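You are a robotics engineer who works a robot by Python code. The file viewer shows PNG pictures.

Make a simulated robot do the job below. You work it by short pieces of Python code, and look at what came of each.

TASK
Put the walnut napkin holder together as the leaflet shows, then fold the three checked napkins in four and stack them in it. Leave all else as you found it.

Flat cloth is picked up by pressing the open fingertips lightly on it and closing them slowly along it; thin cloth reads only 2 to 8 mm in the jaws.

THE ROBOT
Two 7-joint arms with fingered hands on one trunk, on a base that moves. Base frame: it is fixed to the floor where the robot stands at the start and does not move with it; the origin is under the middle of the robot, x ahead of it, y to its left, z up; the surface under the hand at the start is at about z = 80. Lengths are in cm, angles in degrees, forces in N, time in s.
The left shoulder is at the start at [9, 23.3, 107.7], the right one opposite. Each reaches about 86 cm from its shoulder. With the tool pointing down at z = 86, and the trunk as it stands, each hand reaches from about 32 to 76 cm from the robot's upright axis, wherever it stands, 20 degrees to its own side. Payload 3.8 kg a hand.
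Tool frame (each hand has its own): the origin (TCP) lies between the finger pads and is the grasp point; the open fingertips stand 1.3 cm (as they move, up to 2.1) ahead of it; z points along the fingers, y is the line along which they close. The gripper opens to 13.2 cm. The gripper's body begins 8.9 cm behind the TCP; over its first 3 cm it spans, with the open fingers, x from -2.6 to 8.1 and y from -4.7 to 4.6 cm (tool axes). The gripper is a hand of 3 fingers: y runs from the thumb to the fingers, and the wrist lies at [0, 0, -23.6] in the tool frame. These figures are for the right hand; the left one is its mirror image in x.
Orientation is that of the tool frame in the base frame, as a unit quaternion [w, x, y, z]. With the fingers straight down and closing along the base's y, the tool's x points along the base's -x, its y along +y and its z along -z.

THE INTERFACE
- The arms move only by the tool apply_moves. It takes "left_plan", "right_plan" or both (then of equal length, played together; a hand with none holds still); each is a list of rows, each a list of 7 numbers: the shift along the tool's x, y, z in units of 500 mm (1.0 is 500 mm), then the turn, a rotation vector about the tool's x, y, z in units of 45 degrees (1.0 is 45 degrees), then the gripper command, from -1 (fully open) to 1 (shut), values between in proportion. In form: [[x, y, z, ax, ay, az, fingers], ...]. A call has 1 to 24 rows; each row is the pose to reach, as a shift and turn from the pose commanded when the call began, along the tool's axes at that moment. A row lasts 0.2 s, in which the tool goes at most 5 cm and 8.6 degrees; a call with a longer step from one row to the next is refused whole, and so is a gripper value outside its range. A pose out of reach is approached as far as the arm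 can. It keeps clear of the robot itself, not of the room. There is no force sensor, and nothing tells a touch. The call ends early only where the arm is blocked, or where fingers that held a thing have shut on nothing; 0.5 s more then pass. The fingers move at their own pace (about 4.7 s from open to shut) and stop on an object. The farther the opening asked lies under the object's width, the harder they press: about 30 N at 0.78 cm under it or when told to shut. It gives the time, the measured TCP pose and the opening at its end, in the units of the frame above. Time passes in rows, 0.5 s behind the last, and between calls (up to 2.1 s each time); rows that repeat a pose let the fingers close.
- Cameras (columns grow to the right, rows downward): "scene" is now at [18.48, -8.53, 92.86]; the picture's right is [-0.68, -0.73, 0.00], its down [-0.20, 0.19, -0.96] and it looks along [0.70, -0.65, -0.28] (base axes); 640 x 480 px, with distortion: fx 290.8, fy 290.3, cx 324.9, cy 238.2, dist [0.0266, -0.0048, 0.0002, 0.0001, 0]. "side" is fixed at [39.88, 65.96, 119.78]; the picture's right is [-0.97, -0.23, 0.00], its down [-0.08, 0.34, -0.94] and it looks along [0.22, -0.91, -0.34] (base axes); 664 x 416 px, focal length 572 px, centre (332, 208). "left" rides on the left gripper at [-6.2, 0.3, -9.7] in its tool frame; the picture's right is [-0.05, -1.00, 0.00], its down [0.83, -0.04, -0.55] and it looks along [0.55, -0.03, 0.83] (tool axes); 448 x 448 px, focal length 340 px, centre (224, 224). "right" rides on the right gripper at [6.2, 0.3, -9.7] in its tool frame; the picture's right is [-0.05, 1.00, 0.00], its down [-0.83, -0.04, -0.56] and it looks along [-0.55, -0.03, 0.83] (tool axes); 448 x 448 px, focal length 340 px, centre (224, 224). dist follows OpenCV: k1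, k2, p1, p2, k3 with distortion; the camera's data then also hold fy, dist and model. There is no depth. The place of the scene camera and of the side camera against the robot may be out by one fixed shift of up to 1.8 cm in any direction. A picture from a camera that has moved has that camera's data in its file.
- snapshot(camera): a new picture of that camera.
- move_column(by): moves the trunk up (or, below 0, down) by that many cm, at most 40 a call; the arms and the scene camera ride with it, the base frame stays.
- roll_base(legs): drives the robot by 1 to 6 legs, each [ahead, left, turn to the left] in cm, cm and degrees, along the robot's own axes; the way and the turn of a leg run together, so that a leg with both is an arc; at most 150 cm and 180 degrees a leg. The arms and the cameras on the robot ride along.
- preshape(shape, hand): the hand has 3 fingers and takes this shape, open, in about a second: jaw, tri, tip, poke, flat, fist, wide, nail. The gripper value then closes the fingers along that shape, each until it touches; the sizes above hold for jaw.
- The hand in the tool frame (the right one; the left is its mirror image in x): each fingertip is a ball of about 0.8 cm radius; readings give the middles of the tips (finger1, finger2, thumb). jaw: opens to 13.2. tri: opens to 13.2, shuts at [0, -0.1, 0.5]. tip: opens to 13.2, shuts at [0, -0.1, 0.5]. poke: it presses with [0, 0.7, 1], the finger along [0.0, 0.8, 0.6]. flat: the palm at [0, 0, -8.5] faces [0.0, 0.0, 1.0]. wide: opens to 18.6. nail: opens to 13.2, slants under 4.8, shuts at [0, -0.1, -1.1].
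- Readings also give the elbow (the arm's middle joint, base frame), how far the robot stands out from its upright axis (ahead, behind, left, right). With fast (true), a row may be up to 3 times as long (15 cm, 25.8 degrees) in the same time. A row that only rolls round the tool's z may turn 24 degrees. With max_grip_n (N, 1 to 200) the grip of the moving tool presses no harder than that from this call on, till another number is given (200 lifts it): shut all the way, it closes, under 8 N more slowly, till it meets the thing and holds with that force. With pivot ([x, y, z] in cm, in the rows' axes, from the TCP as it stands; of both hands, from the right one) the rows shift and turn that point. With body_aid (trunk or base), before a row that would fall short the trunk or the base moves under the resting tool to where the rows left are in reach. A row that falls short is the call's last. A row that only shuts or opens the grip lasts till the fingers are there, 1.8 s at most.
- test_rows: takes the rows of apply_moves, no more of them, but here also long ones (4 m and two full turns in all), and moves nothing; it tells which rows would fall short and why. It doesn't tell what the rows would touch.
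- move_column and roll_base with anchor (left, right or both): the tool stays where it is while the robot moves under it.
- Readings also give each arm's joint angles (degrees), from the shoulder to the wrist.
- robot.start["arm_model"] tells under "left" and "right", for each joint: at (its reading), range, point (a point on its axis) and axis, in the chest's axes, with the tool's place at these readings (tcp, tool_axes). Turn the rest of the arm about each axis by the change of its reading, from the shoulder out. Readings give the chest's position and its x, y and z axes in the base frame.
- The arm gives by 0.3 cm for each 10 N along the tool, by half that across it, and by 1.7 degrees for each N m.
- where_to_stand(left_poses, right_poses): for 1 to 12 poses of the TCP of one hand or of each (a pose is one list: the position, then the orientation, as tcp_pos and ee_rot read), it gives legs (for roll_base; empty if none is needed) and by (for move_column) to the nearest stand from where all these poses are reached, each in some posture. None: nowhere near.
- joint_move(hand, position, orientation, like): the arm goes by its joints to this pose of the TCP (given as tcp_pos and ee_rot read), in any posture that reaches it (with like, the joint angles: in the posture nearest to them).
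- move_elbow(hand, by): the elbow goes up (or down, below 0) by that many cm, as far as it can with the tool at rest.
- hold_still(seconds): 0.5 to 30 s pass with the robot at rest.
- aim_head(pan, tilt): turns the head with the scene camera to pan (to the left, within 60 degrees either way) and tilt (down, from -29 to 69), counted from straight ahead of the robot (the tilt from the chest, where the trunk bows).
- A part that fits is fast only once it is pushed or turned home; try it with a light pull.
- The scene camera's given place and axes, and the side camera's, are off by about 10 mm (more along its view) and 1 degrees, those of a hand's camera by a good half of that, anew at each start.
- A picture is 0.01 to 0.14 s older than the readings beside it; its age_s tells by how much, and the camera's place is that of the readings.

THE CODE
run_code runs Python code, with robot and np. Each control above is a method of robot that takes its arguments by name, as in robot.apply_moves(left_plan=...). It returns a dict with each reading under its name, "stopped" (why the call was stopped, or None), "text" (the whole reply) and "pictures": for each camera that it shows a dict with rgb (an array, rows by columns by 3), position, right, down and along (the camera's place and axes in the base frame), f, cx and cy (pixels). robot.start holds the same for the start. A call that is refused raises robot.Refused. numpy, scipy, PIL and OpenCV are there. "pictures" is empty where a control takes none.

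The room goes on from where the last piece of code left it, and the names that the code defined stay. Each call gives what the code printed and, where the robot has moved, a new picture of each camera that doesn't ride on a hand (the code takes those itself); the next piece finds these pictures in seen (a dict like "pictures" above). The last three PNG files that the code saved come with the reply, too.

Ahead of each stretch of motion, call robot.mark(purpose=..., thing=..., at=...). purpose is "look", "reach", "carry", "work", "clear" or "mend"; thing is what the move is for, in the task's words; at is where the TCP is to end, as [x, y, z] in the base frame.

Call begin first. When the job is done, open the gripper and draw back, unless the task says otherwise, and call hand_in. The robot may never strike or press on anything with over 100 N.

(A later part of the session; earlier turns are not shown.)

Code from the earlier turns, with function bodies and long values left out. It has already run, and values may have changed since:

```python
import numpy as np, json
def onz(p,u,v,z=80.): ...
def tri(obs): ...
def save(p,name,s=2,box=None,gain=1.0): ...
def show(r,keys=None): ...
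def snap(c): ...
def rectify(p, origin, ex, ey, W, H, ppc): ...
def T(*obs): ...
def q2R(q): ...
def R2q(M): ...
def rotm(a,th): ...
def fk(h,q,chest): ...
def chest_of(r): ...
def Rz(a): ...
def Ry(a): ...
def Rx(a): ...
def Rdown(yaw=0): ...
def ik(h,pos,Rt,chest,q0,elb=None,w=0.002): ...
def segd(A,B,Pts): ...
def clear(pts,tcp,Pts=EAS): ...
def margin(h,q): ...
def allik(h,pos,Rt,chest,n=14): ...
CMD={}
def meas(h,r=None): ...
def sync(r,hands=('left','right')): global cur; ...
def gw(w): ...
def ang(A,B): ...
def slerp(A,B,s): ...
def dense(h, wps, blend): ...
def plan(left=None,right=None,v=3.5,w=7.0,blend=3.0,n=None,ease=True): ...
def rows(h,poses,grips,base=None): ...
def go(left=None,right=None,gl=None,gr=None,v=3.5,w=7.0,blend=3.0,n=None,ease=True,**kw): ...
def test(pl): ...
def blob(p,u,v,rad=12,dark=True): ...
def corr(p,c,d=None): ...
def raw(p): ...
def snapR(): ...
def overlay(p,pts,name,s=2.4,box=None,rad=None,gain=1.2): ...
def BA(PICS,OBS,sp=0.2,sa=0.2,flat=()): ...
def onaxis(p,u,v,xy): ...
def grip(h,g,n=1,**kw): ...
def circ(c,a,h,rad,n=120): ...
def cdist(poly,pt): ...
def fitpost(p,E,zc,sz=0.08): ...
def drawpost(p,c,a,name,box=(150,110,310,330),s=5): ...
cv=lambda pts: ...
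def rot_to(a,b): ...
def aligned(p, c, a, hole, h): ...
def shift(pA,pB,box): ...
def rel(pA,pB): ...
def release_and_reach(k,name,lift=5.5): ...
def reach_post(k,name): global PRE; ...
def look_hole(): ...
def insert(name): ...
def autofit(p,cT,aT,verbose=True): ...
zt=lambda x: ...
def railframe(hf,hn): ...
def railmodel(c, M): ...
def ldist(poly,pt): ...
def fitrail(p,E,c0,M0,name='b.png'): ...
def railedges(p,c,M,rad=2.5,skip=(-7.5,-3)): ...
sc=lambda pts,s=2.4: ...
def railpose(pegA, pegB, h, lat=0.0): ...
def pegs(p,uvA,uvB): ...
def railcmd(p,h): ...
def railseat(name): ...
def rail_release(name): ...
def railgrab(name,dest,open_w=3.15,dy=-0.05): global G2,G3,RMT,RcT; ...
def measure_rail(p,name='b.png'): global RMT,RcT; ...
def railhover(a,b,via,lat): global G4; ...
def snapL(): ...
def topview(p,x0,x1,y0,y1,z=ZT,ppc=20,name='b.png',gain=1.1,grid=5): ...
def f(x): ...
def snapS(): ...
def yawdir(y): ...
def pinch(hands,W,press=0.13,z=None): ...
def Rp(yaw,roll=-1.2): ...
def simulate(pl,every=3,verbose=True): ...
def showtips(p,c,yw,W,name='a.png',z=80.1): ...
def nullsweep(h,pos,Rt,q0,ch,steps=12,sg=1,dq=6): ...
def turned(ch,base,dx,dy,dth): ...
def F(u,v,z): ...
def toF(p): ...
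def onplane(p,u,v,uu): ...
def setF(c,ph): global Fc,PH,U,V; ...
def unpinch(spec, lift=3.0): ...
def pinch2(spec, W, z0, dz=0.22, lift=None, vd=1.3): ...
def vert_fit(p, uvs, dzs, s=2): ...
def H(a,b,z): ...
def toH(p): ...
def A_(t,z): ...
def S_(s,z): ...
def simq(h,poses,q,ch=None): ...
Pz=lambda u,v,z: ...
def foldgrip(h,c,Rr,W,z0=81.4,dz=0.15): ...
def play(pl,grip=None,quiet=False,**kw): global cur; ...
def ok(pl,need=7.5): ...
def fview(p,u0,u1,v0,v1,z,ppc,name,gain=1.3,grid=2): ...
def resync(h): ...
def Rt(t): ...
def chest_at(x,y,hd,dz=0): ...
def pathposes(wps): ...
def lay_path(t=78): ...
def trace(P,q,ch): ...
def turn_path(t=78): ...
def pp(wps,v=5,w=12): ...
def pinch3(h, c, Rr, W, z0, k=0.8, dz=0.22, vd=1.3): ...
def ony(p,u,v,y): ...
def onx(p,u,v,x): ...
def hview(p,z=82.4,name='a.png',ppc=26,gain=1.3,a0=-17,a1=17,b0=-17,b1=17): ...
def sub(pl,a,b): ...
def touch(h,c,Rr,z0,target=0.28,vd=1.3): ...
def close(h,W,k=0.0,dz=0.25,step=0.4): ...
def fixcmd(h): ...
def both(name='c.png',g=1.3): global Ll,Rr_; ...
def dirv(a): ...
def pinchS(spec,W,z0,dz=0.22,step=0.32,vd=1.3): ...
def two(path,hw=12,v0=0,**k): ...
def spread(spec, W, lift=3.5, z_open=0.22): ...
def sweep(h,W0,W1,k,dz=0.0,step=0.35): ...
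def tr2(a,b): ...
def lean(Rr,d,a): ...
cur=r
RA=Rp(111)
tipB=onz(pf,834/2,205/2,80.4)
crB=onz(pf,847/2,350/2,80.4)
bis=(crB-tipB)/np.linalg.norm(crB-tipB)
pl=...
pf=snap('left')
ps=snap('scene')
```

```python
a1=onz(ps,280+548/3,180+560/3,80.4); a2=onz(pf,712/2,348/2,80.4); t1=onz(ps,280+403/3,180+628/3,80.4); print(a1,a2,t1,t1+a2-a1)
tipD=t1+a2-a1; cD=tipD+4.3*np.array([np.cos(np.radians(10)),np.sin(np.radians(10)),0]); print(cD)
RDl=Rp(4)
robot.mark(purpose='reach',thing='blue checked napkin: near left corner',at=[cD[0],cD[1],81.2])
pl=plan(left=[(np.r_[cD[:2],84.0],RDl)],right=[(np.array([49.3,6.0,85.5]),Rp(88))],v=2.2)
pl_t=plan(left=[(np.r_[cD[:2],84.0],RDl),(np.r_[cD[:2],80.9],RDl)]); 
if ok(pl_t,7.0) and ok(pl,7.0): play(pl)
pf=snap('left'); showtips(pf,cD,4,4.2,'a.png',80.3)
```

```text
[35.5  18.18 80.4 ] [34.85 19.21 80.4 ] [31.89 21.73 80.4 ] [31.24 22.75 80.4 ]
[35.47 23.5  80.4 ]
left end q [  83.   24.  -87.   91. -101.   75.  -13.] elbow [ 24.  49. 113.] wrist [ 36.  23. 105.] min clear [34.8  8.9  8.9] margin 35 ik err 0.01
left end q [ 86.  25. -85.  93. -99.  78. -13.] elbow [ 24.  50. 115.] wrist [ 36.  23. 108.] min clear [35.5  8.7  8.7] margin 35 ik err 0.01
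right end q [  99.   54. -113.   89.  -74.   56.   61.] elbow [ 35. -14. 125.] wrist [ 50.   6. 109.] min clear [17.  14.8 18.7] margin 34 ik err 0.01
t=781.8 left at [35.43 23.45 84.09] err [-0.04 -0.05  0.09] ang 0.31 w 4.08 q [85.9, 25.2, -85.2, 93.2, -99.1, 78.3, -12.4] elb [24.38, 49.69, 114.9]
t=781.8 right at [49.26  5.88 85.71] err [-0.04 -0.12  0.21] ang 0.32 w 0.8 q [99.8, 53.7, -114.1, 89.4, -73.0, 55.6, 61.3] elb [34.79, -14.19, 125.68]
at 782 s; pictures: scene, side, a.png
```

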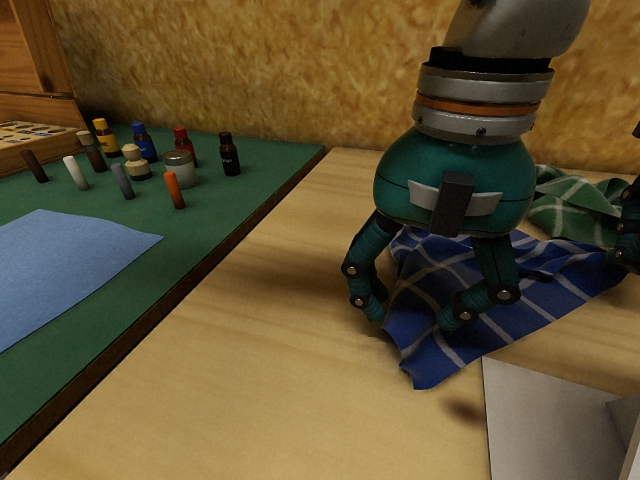

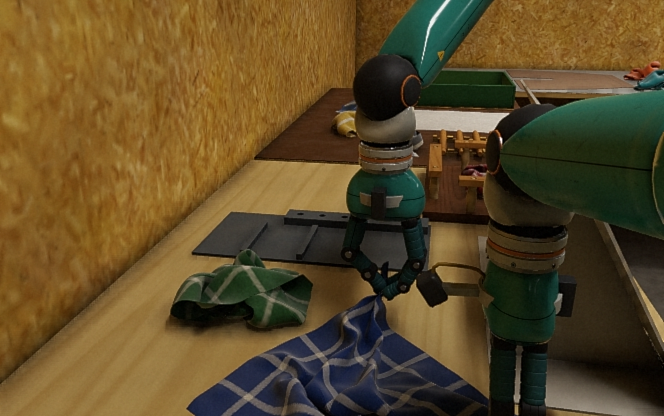

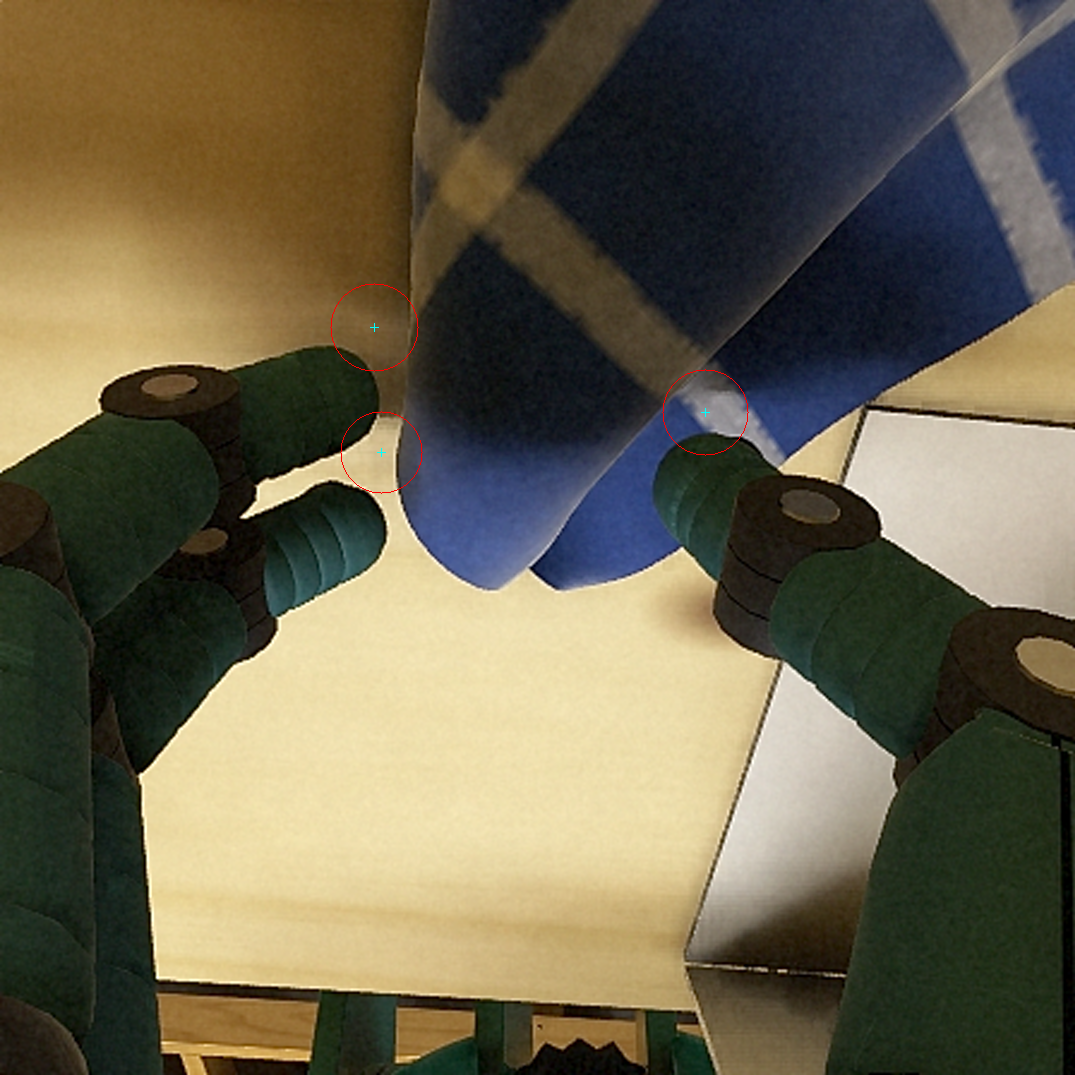

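```python
for nm,px,z in [('tip',(560,590),80.4),('edge',(680,548),80.4),('line edge',(772,462),80.4),('edge2',(1050,295),80.4),('crest end',(492,589),81.5),('crest line',(695,372),81.5),('left',(400,470),81.5),('cross',(470,180),82)]:
    print(nm,onz(pf,px[0]/2.4,px[1]/2.4,z).round(1))
cD=np.array([33.9,21.9,0]); showtips(pf,cD,-14,3.6,'a.png',80.8)
ps=snap('scene'); save(ps,'c.png',6,box=(340,280,520,400),gain=1.7)
RDl=Rp(-14); print(ok(plan(left=[(np.r_[cD[:2],83.5],RDl),(np.r_[cD[:2],80.9],RDl)]),6.5))
```

```text
tip [31.4 22.6 80.4]
edge [32.8 20.4 80.4]
line edge [34.9 19.1 80.4]
edge2 [38.5 15.5 80.4]
crest end [32.1 24.  81.5]
crest line [36.9 21.2 81.5]
left [34.4 25.8 81.5]
cross [39.3 24.9 82. ]
left end q [  84.   22.  -88.   93. -102.   75.  -27.] elbow [ 24.  48. 113.] wrist [ 34.  21. 105.] min clear [34.   6.8  6.8] margin 37 ik err 0.01
True
at 782 s; pictures: scene, side, a.png, c.png
```

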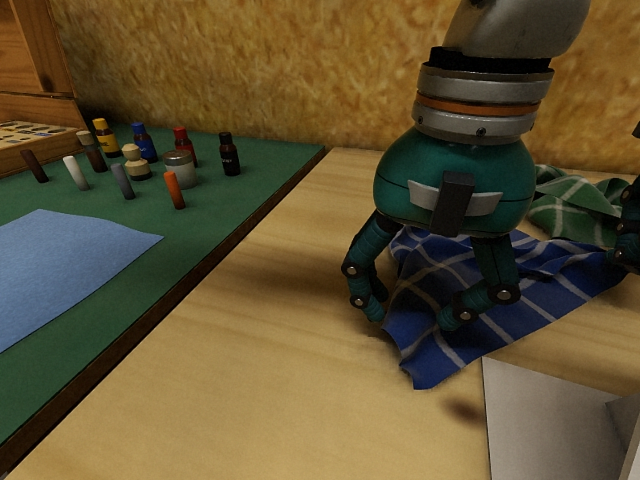

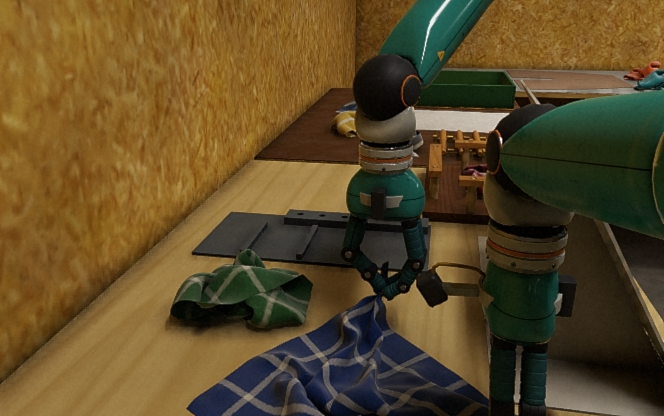

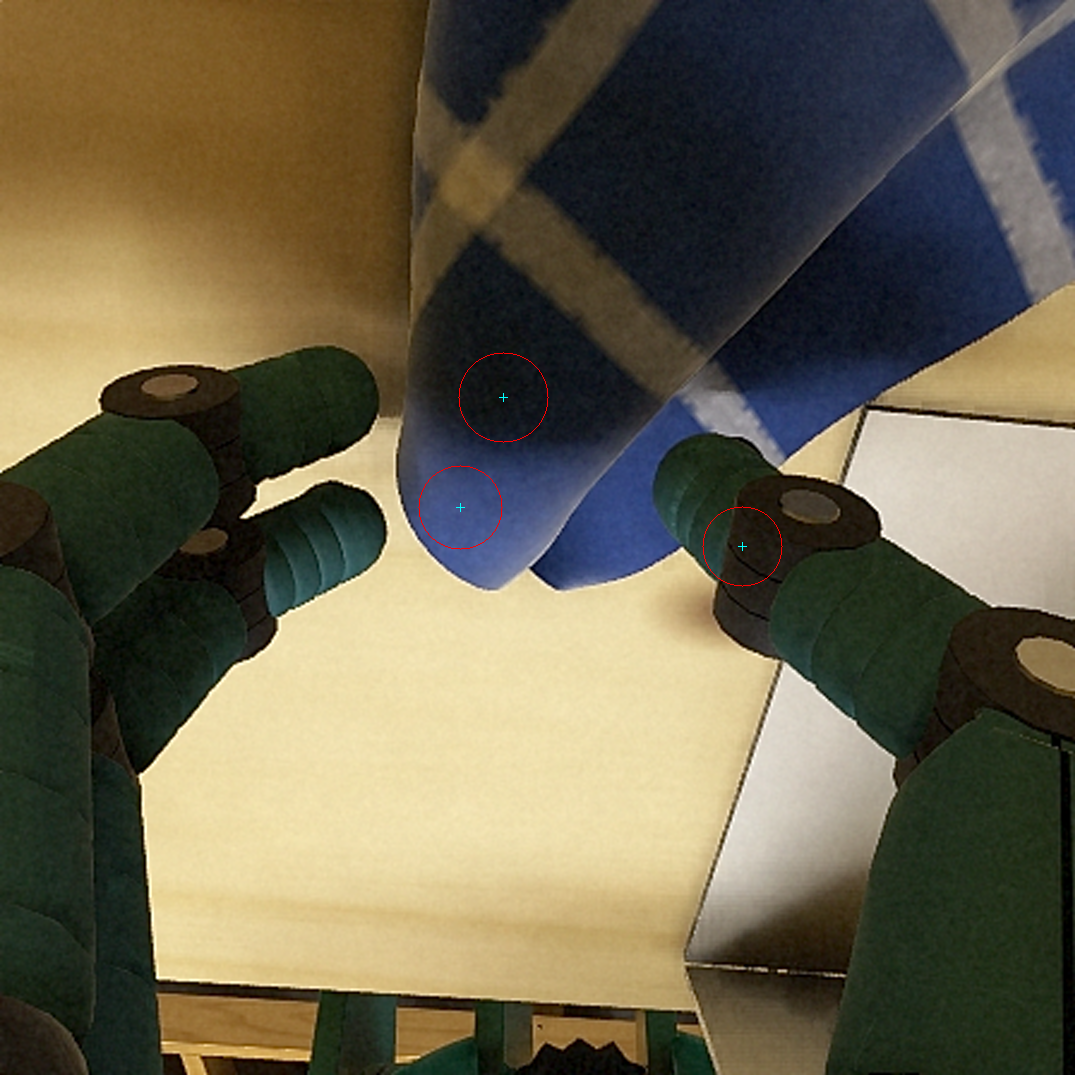

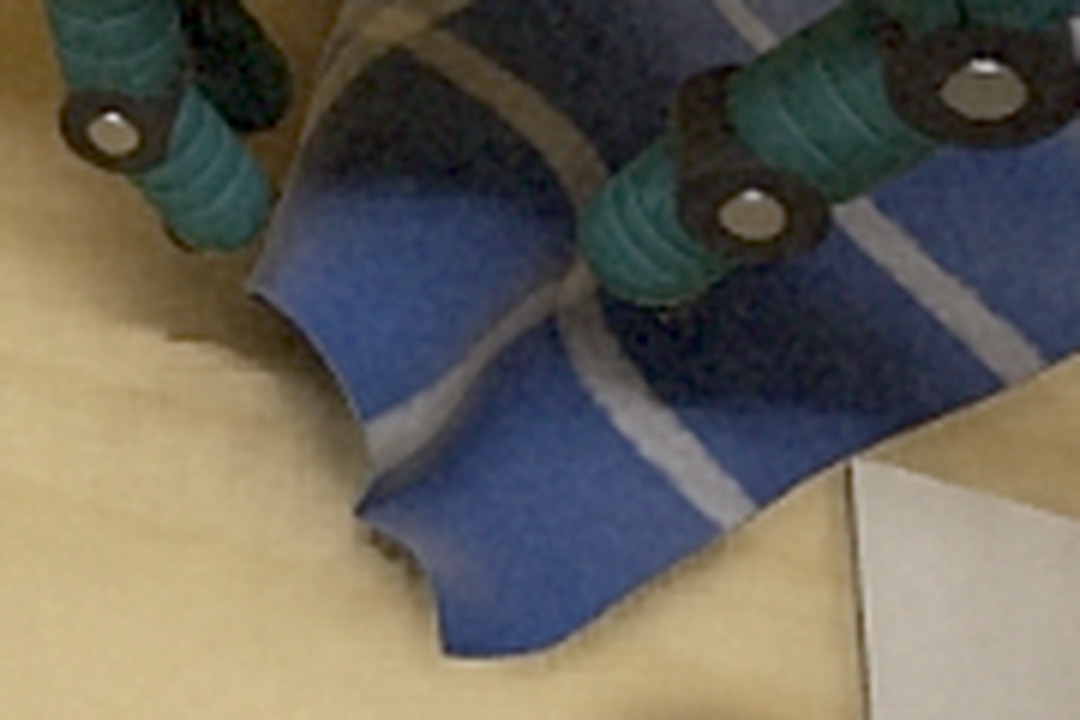

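```python
RDl=Rp(-25); cD=np.array([33.35,21.35,0])
pl=plan(left=[(np.r_[cD[:2],83.6],RDl),(np.r_[cD[:2],81.2],RDl)],v=1.4,blend=0.8)
if ok(pl,6.0):
    play(pl,{'left':gw(2.9)}); print(cur['left_fingertips'])
pf=snap('left'); save(pf,'a.png',2,gain=1.5); ps=snap('scene'); save(ps,'c.png',5,box=(340,270,540,420),gain=1.7)
```

```text
left end q [  85.   22.  -89.   94. -102.   75.  -36.] elbow [ 25.  48. 114.] wrist [ 33.  21. 105.] min clear [33.7  5.9  5.9] margin 37 ik err 0.01
NOT OK: every row is in reach
left fingertips at the last pose, as now bent (base frame): [[35.5, 23.4, 80.7], [33.4, 24.4, 80.7], [32.0, 18.7, 80.8]]
at 782 s; pictures: scene, side, a.png, c.png
```

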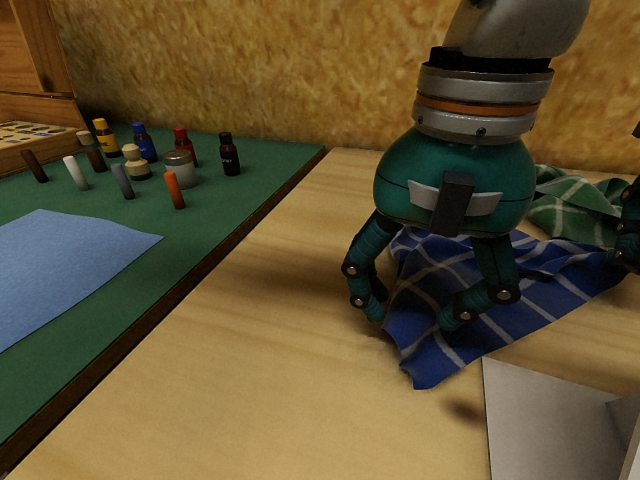

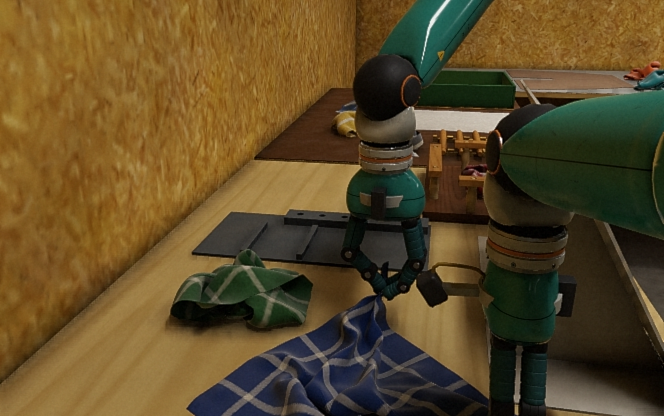

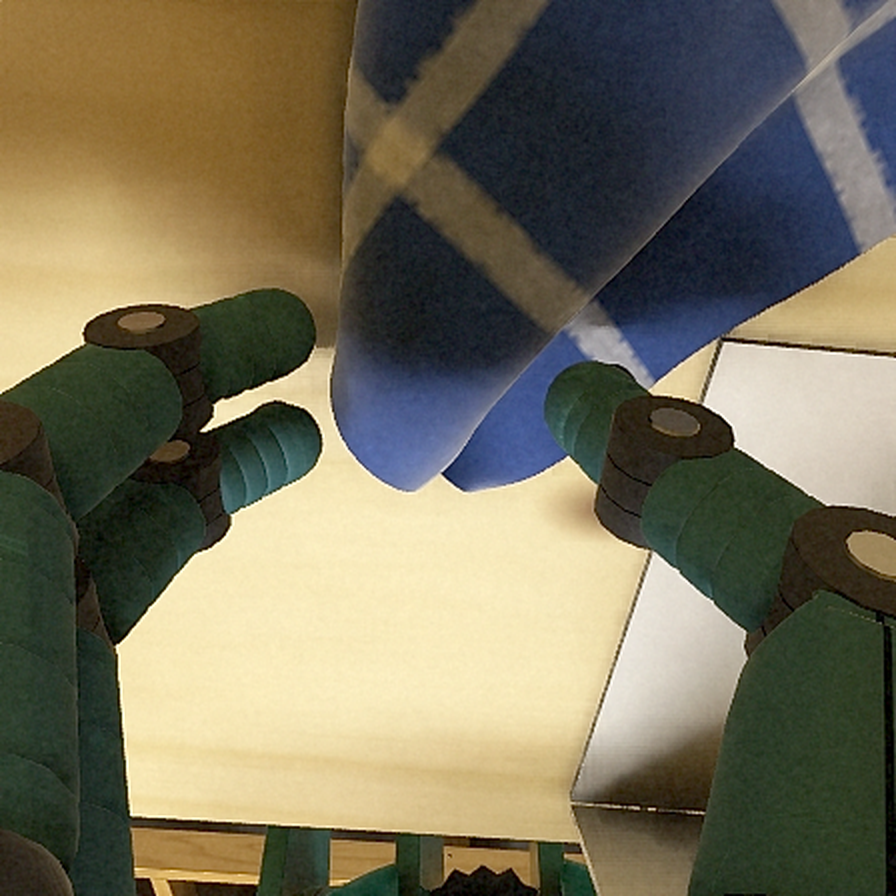

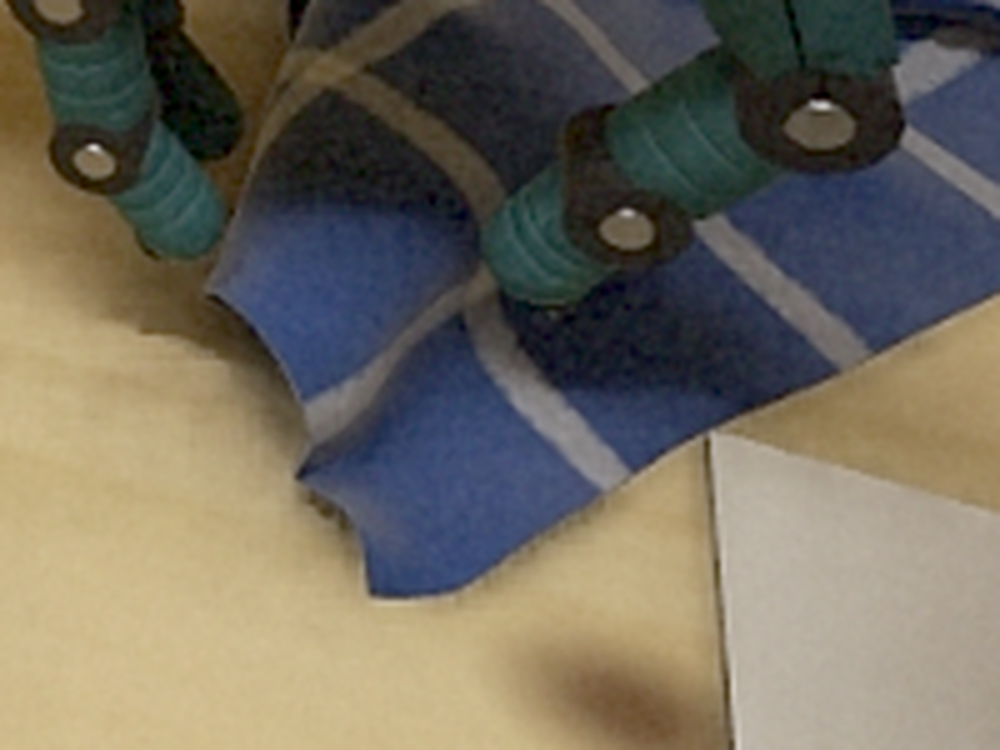

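```python
pl=plan(left=[(np.r_[cD[:2],83.6],RDl),(np.r_[cD[:2],81.2],RDl)],v=1.4,blend=0.8)
if ok(pl,5.5):
    play(pl,{'left':gw(2.9)}); print(cur['left_fingertips'])
pf=snap('left'); save(pf,'a.png',2,gain=1.5); ps=snap('scene'); save(ps,'c.png',5,box=(340,270,540,420),gain=1.7)
```

```text
left end q [  85.   22.  -89.   94. -102.   75.  -36.] elbow [ 25.  48. 114.] wrist [ 33.  21. 105.] min clear [33.7  5.9  5.9] margin 37 ik err 0.01
t=783.7 left at [33.34 21.34 81.38] err [-0.01 -0.01  0.18] ang 0.08 w 2.9 q [85.1, 22.1, -88.8, 94.3, -101.8, 75.0, -36.4] elb [24.58, 48.2, 113.79]
[[-1.19, 2.2, 0.49], [1.18, 2.18, 0.52], [0.05, -2.28, 0.37]]
at 784 s; pictures: scene, side, a.png, c.png
```

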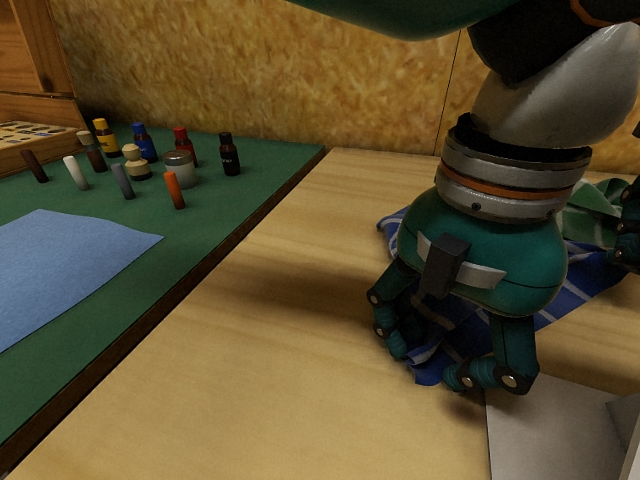

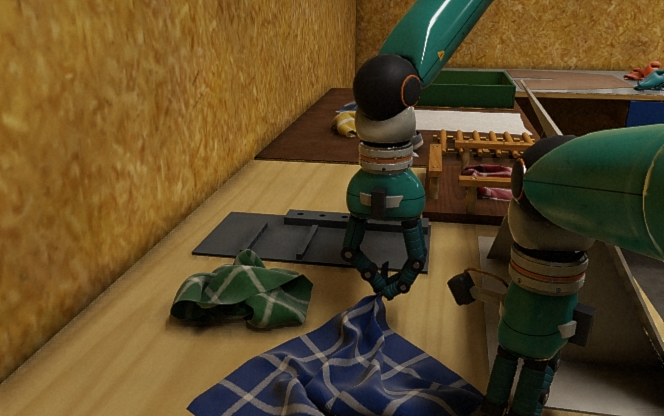

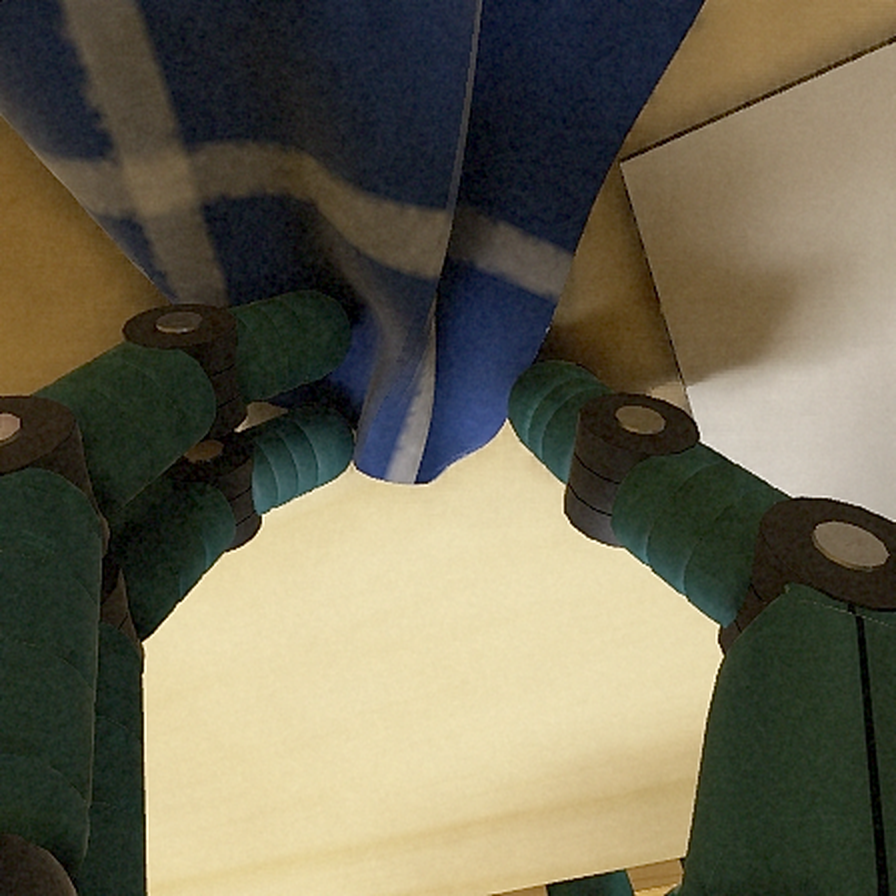

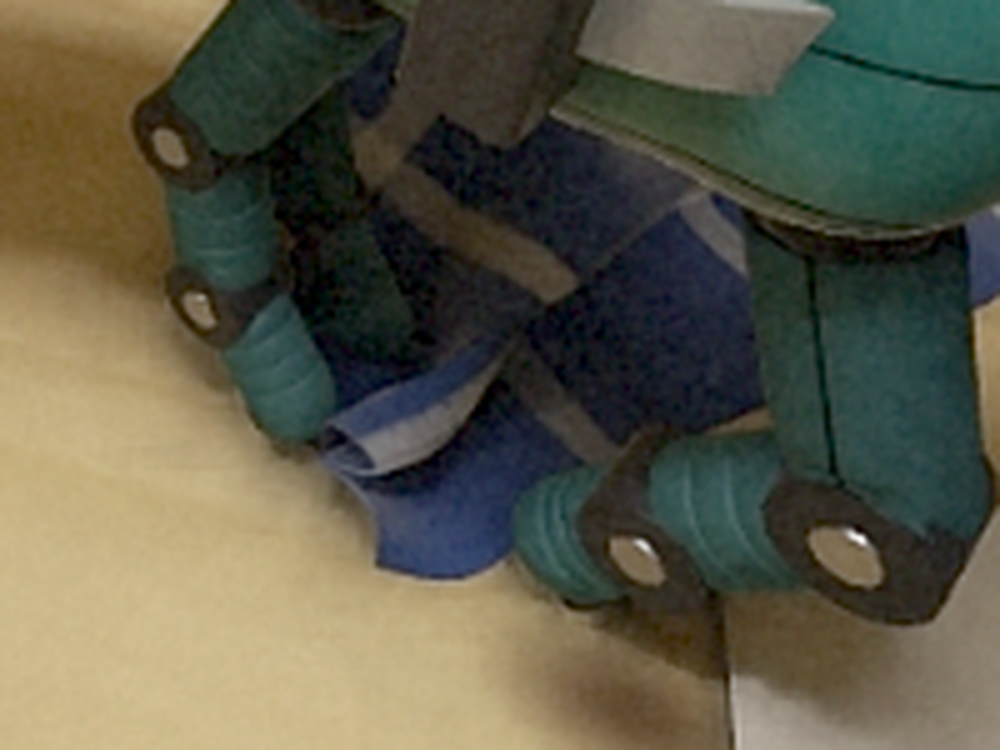

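```python
p,Rr=CMD['left']; dd=np.array([np.cos(np.radians(-25)),np.sin(np.radians(-25)),0])
play({'left':[(p+0.2*dd+[0,0,0.55],Rr),(p+0.7*dd+[0,0,0.5],Rr),(p+0.75*dd+[0,0,-0.1],Rr)]},quiet=True); print(meas('left')[0],cur['left_fingertips'])
r=close('left',2.9,k=-0.6,dz=0.15,step=0.35)
pf=snap('left'); save(pf,'a.png',2,gain=1.5); ps=snap('scene'); save(ps,'c.png',5,box=(340,270,540,420),gain=1.7)
```

```text
[33.96 20.97 81.44] [[-1.19, 2.2, 0.49], [1.18, 2.18, 0.52], [-0.01, -2.36, 0.41]]
t=786.9 left at [34.36 21.77 81.18] err [-0.09 -0.16  0.23] ang 0.18 w 0.72 q [84.9, 22.2, -88.6, 92.3, -101.4, 74.5, -38.7] elb [24.58, 48.3, 113.71]
[[-1.17, 0.75, 0.31], [1.22, 0.69, 0.31], [0.0, -0.47, -0.06]]
at 787 s; pictures: scene, side, a.png, c.png
```

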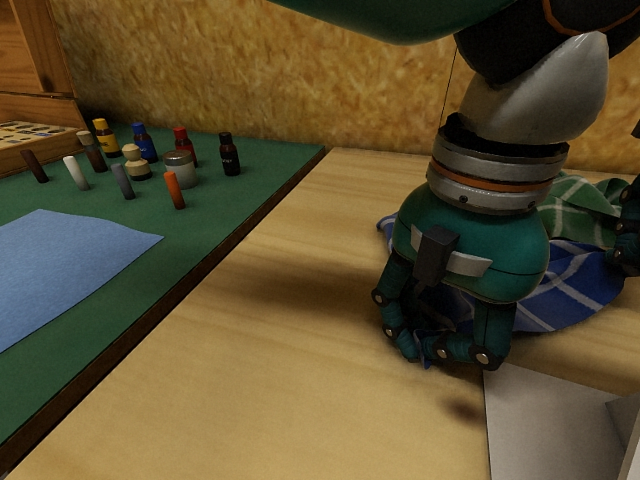

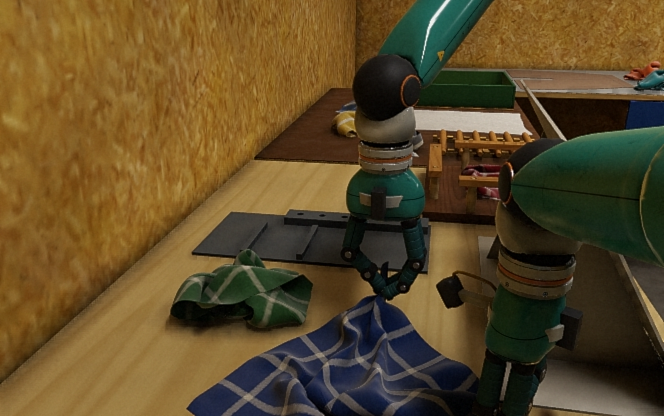

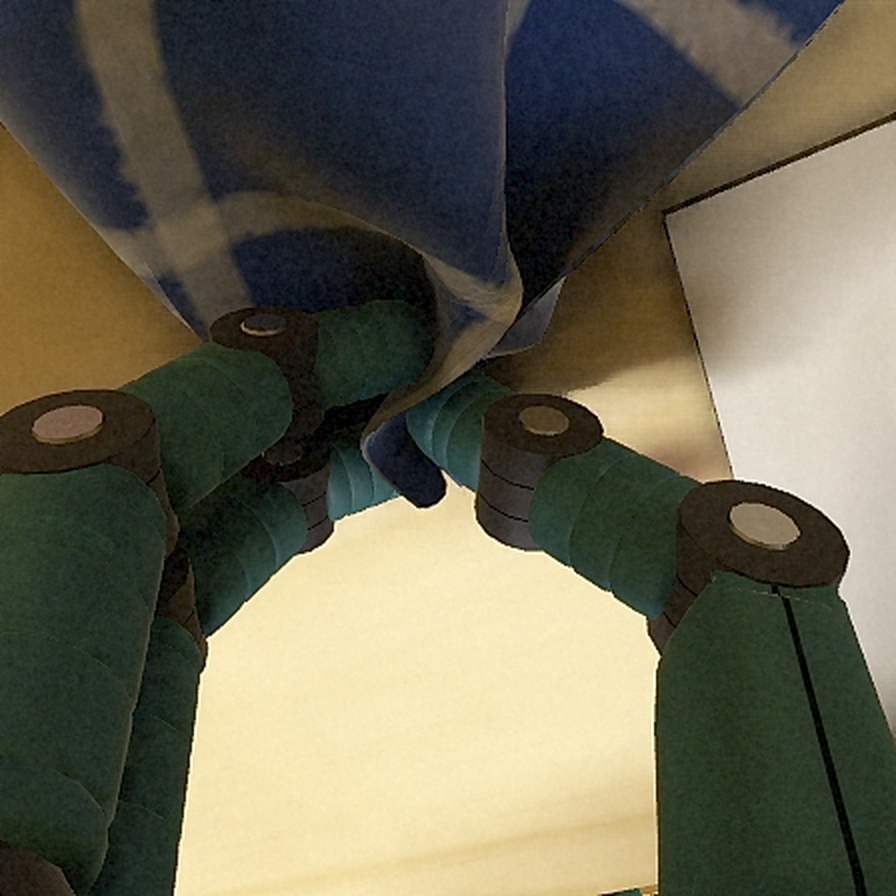

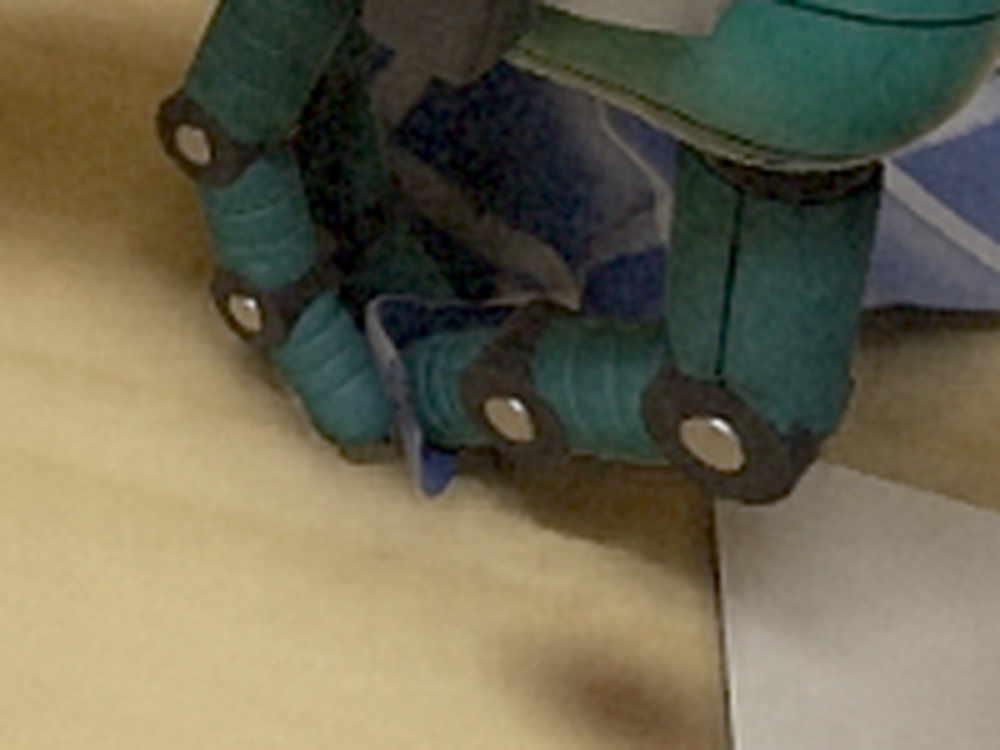

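```python
RL=Rp(-48); RR=Rp(68)
robot.mark(purpose='work',thing='blue checked napkin: lift by two corners',at=list(F(-6,12.8,112)))
pl=plan(left=[(np.array([35.3,23.8,85.]),Rp(-27)),(np.array([38,32,98.]),Rp(-38)),(F(-6,12.8,112),RL)],right=[(np.array([49.3,6.5,88.]),Rp(86)),(np.array([49.5,11,99.]),Rp(78)),(F(-6,-11.8,112),RR)],v=2.8)
print([round(np.linalg.norm(a[0]-b[0]),1) for a,b in zip(pl['left'],pl['right'])])
if ok(pl,5.8): play(pl)
ps=snap('scene'); pd=snap('side'); pf=snap('left'); pr=snap('right'); save(ps,'a.png',1.7,gain=1.4); save(pf,'b.png',1.6,gain=1.4); save(pr,'c.png',1.6,gain=1.4)
```

```text
[np.float64(22.3), np.float64(22.3), np.float64(22.4), np.float64(22.6), np.float64(22.8), np.float64(23.0), np.float64(23.3), np.float64(23.5), np.float64(23.7), np.float64(23.9), np.float64(24.0), np.float64(24.2), np.float64(24.4), np.float64(24.5), np.float64(24.6)]
left end q [105.  51. -71.  88. -75.  99. -89.] elbow [ 19.  59. 130.] wrist [ 40.  38. 136.] min clear [34.6  7.6  7.6] margin 16 ik err 0.0
right end q [ 123.   47. -105.   73.  -54.   84.   78.] elbow [ 32.  -8. 137.] wrist [ 51.  16. 136.] min clear [17.7 15.4 18.7] margin 31 ik err 0.0
t=790.4 left at [ 40.44  38.53 112.07] err [-0.04 -0.11  0.07] ang 0.21 w 0.7 q [105.4, 50.6, -71.3, 88.2, -74.8, 99.0, -88.7] elb [18.8, 58.51, 130.19]
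t=790.4 right at [ 49.98  15.97 112.19] err [-0.11 -0.02  0.19] ang 0.32 w 0.53 q [123.2, 47.1, -104.6, 73.7, -54.1, 84.6, 78.1] elb [31.89, -7.69, 137.1]
at 791 s; pictures: scene, side, a.png, b.png, c.png
```

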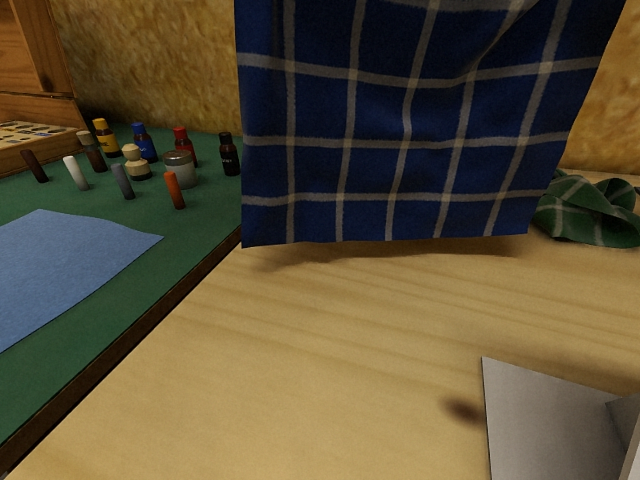

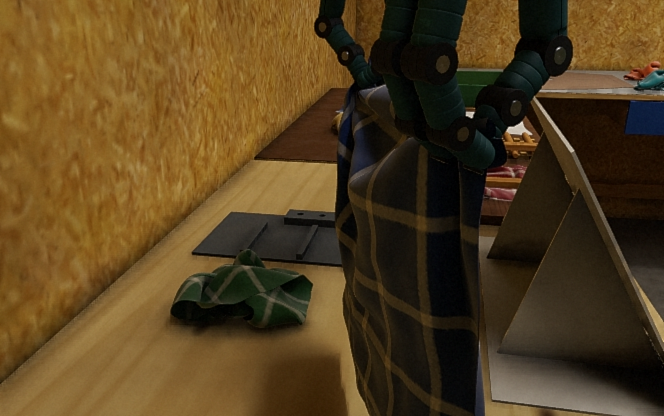

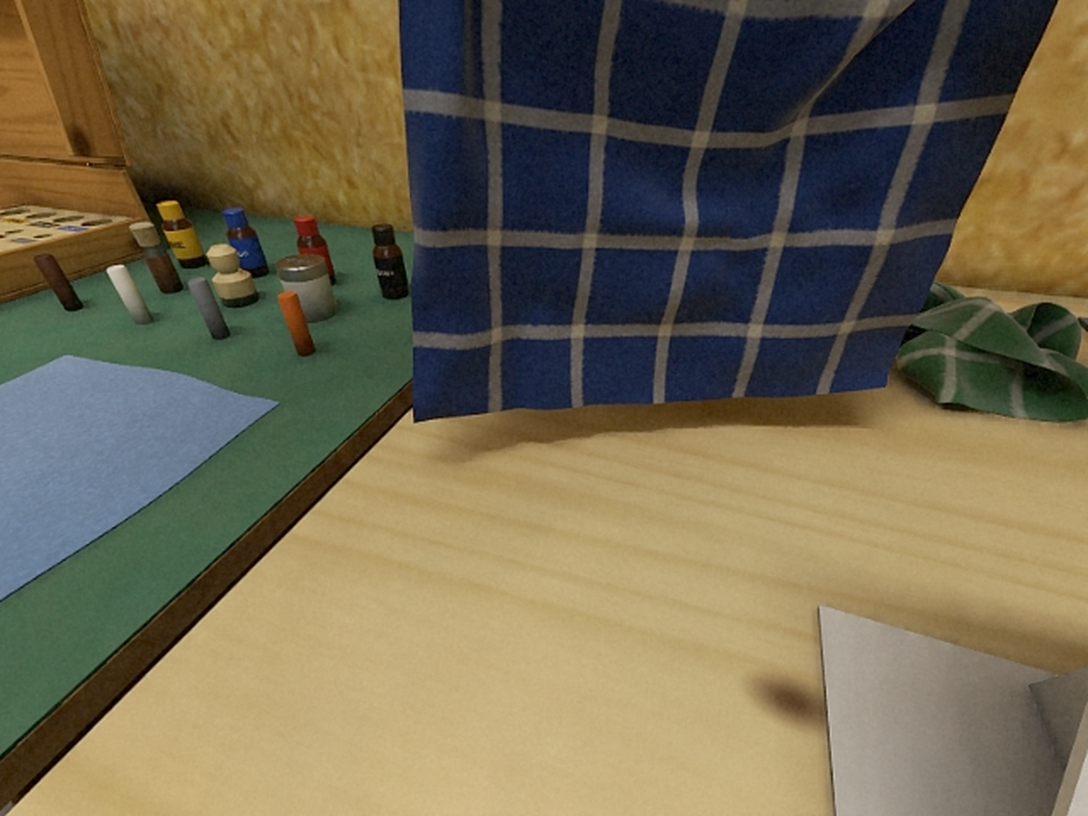

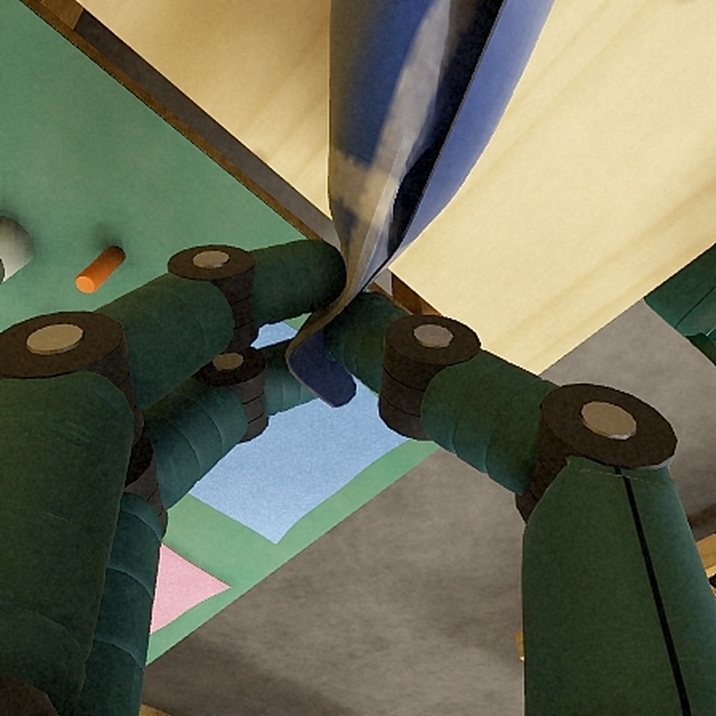

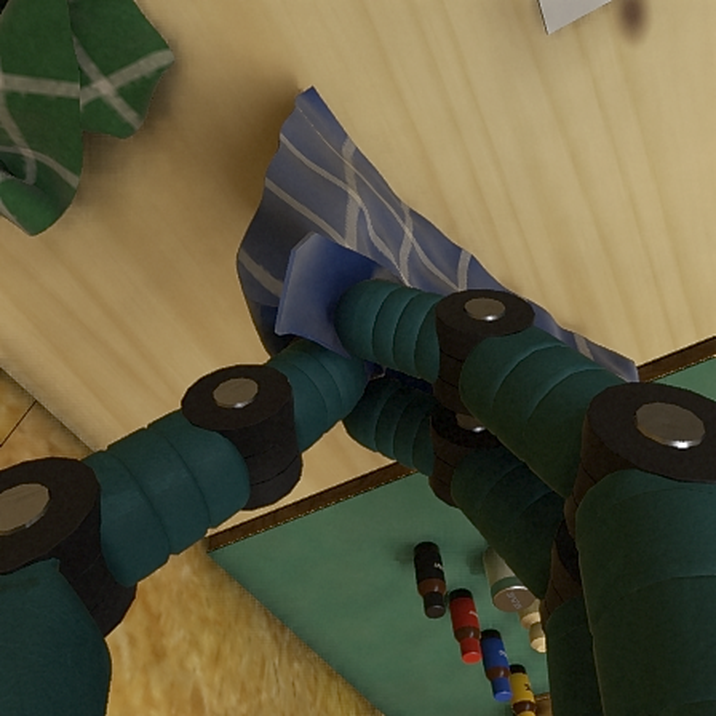

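```python
for nm,a_,b_ in [('right bottom',(887,386),(313,87)),('left bottom',(414,421),(636,364))]:
    X_,e_=tri([(ps,a_[0]/1.7,a_[1]/1.7),(pr,b_[0]/1.6,b_[1]/1.6)]); print(nm,toF(X_),e_)
def two2(path,hl=12.8,hr=-11.8,dzl=0.0,**k): return plan(left=[(F(u,hl,z+dzl),RL) for u,z in path],right=[(F(u,hr,z),RR) for u,z in path],**k)
pl=two2([(-14,111.5),(-13.6,107.6),(-7.4,102.3),(-1,96.3),(3,93),(-1.3,91.4),(-5.6,88),(-8.4,84),(-10,81.3)],v=2.2); print(ok(pl))
```

```text
right bottom [ -5.7 -14.4  86.1] [0.36, 0.36]
left bottom [-8.1 16.7 86. ] [0.6, 0.6]
left end q [  79.   43.  -86.   97. -101.   72.  -78.] elbow [ 20.  59. 115.] wrist [ 36.  37. 105.] min clear [42.  22.  20.2] margin 16 ik err 0.01
right end q [ 100.   39. -117.   85.  -72.   50.   91.] elbow [ 36.  -7. 124.] wrist [ 47.  14. 105.] min clear [15.4 12.5 12.2] margin 30 ik err 0.0
True
at 793 s; pictures: scene, side
```

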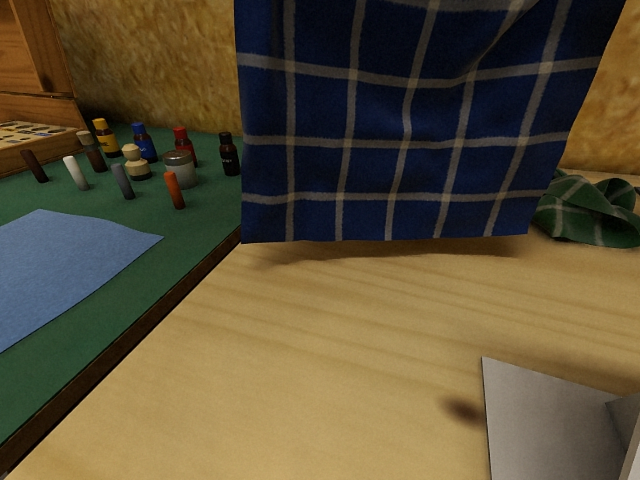

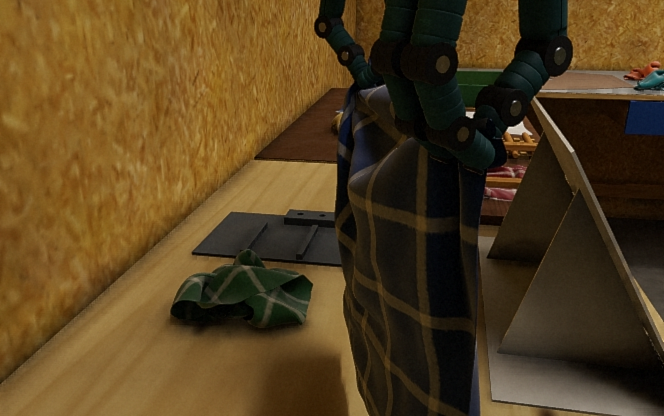

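```python
HL,HR=11.8,-12.8
robot.mark(purpose='work',thing='blue checked napkin: first fold',at=list(F(2.5,HL,93.5)))
pl=two2([(-13.2,110.8),(-12.8,107.0),(-6.7,101.8),(-0.2,95.9),(2.6,93.4)],HL,HR,v=1.9,blend=1.6)
if ok(pl): play(pl)
ps=snap('scene'); pf=snap('left'); pr=snap('right'); save(ps,'a.png',2.2,box=(200,60,640,380),gain=1.4); fview(ps,-20,8,-22,22,80.3,22,'b.png'); fview(pr,-20,8,-22,22,80.3,22,'c.png')
```

```text
left end q [  91.   38.  -79.   68.  -88.   83. -103.] elbow [ 23.  55. 120.] wrist [ 48.  41. 117.] min clear [41.2 29.4 19.8] margin 16 ik err 0.0
right end q [ 102.   28. -107.   43.  -59.   75.   65.] elbow [ 36.   0. 123.] wrist [ 59.  18. 117.] min clear [15.4 16.6 13.2] margin 31 ik err 0.0
t=797.0 left at [48.81 41.03 93.54] err [ 0.03 -0.05  0.14] ang 0.28 w 0.65 q [90.8, 38.4, -79.0, 68.4, -87.8, 83.4, -102.2] elb [22.6, 55.51, 120.2]
t=797.0 right at [58.29 18.35 93.59] err [-0.1  -0.08  0.19] ang 0.29 w 0.53 q [102.3, 28.6, -106.3, 45.1, -59.3, 74.8, 65.6] elb [35.88, -0.1, 123.7]
at 797 s; pictures: scene, side, a.png, b.png, c.png
```

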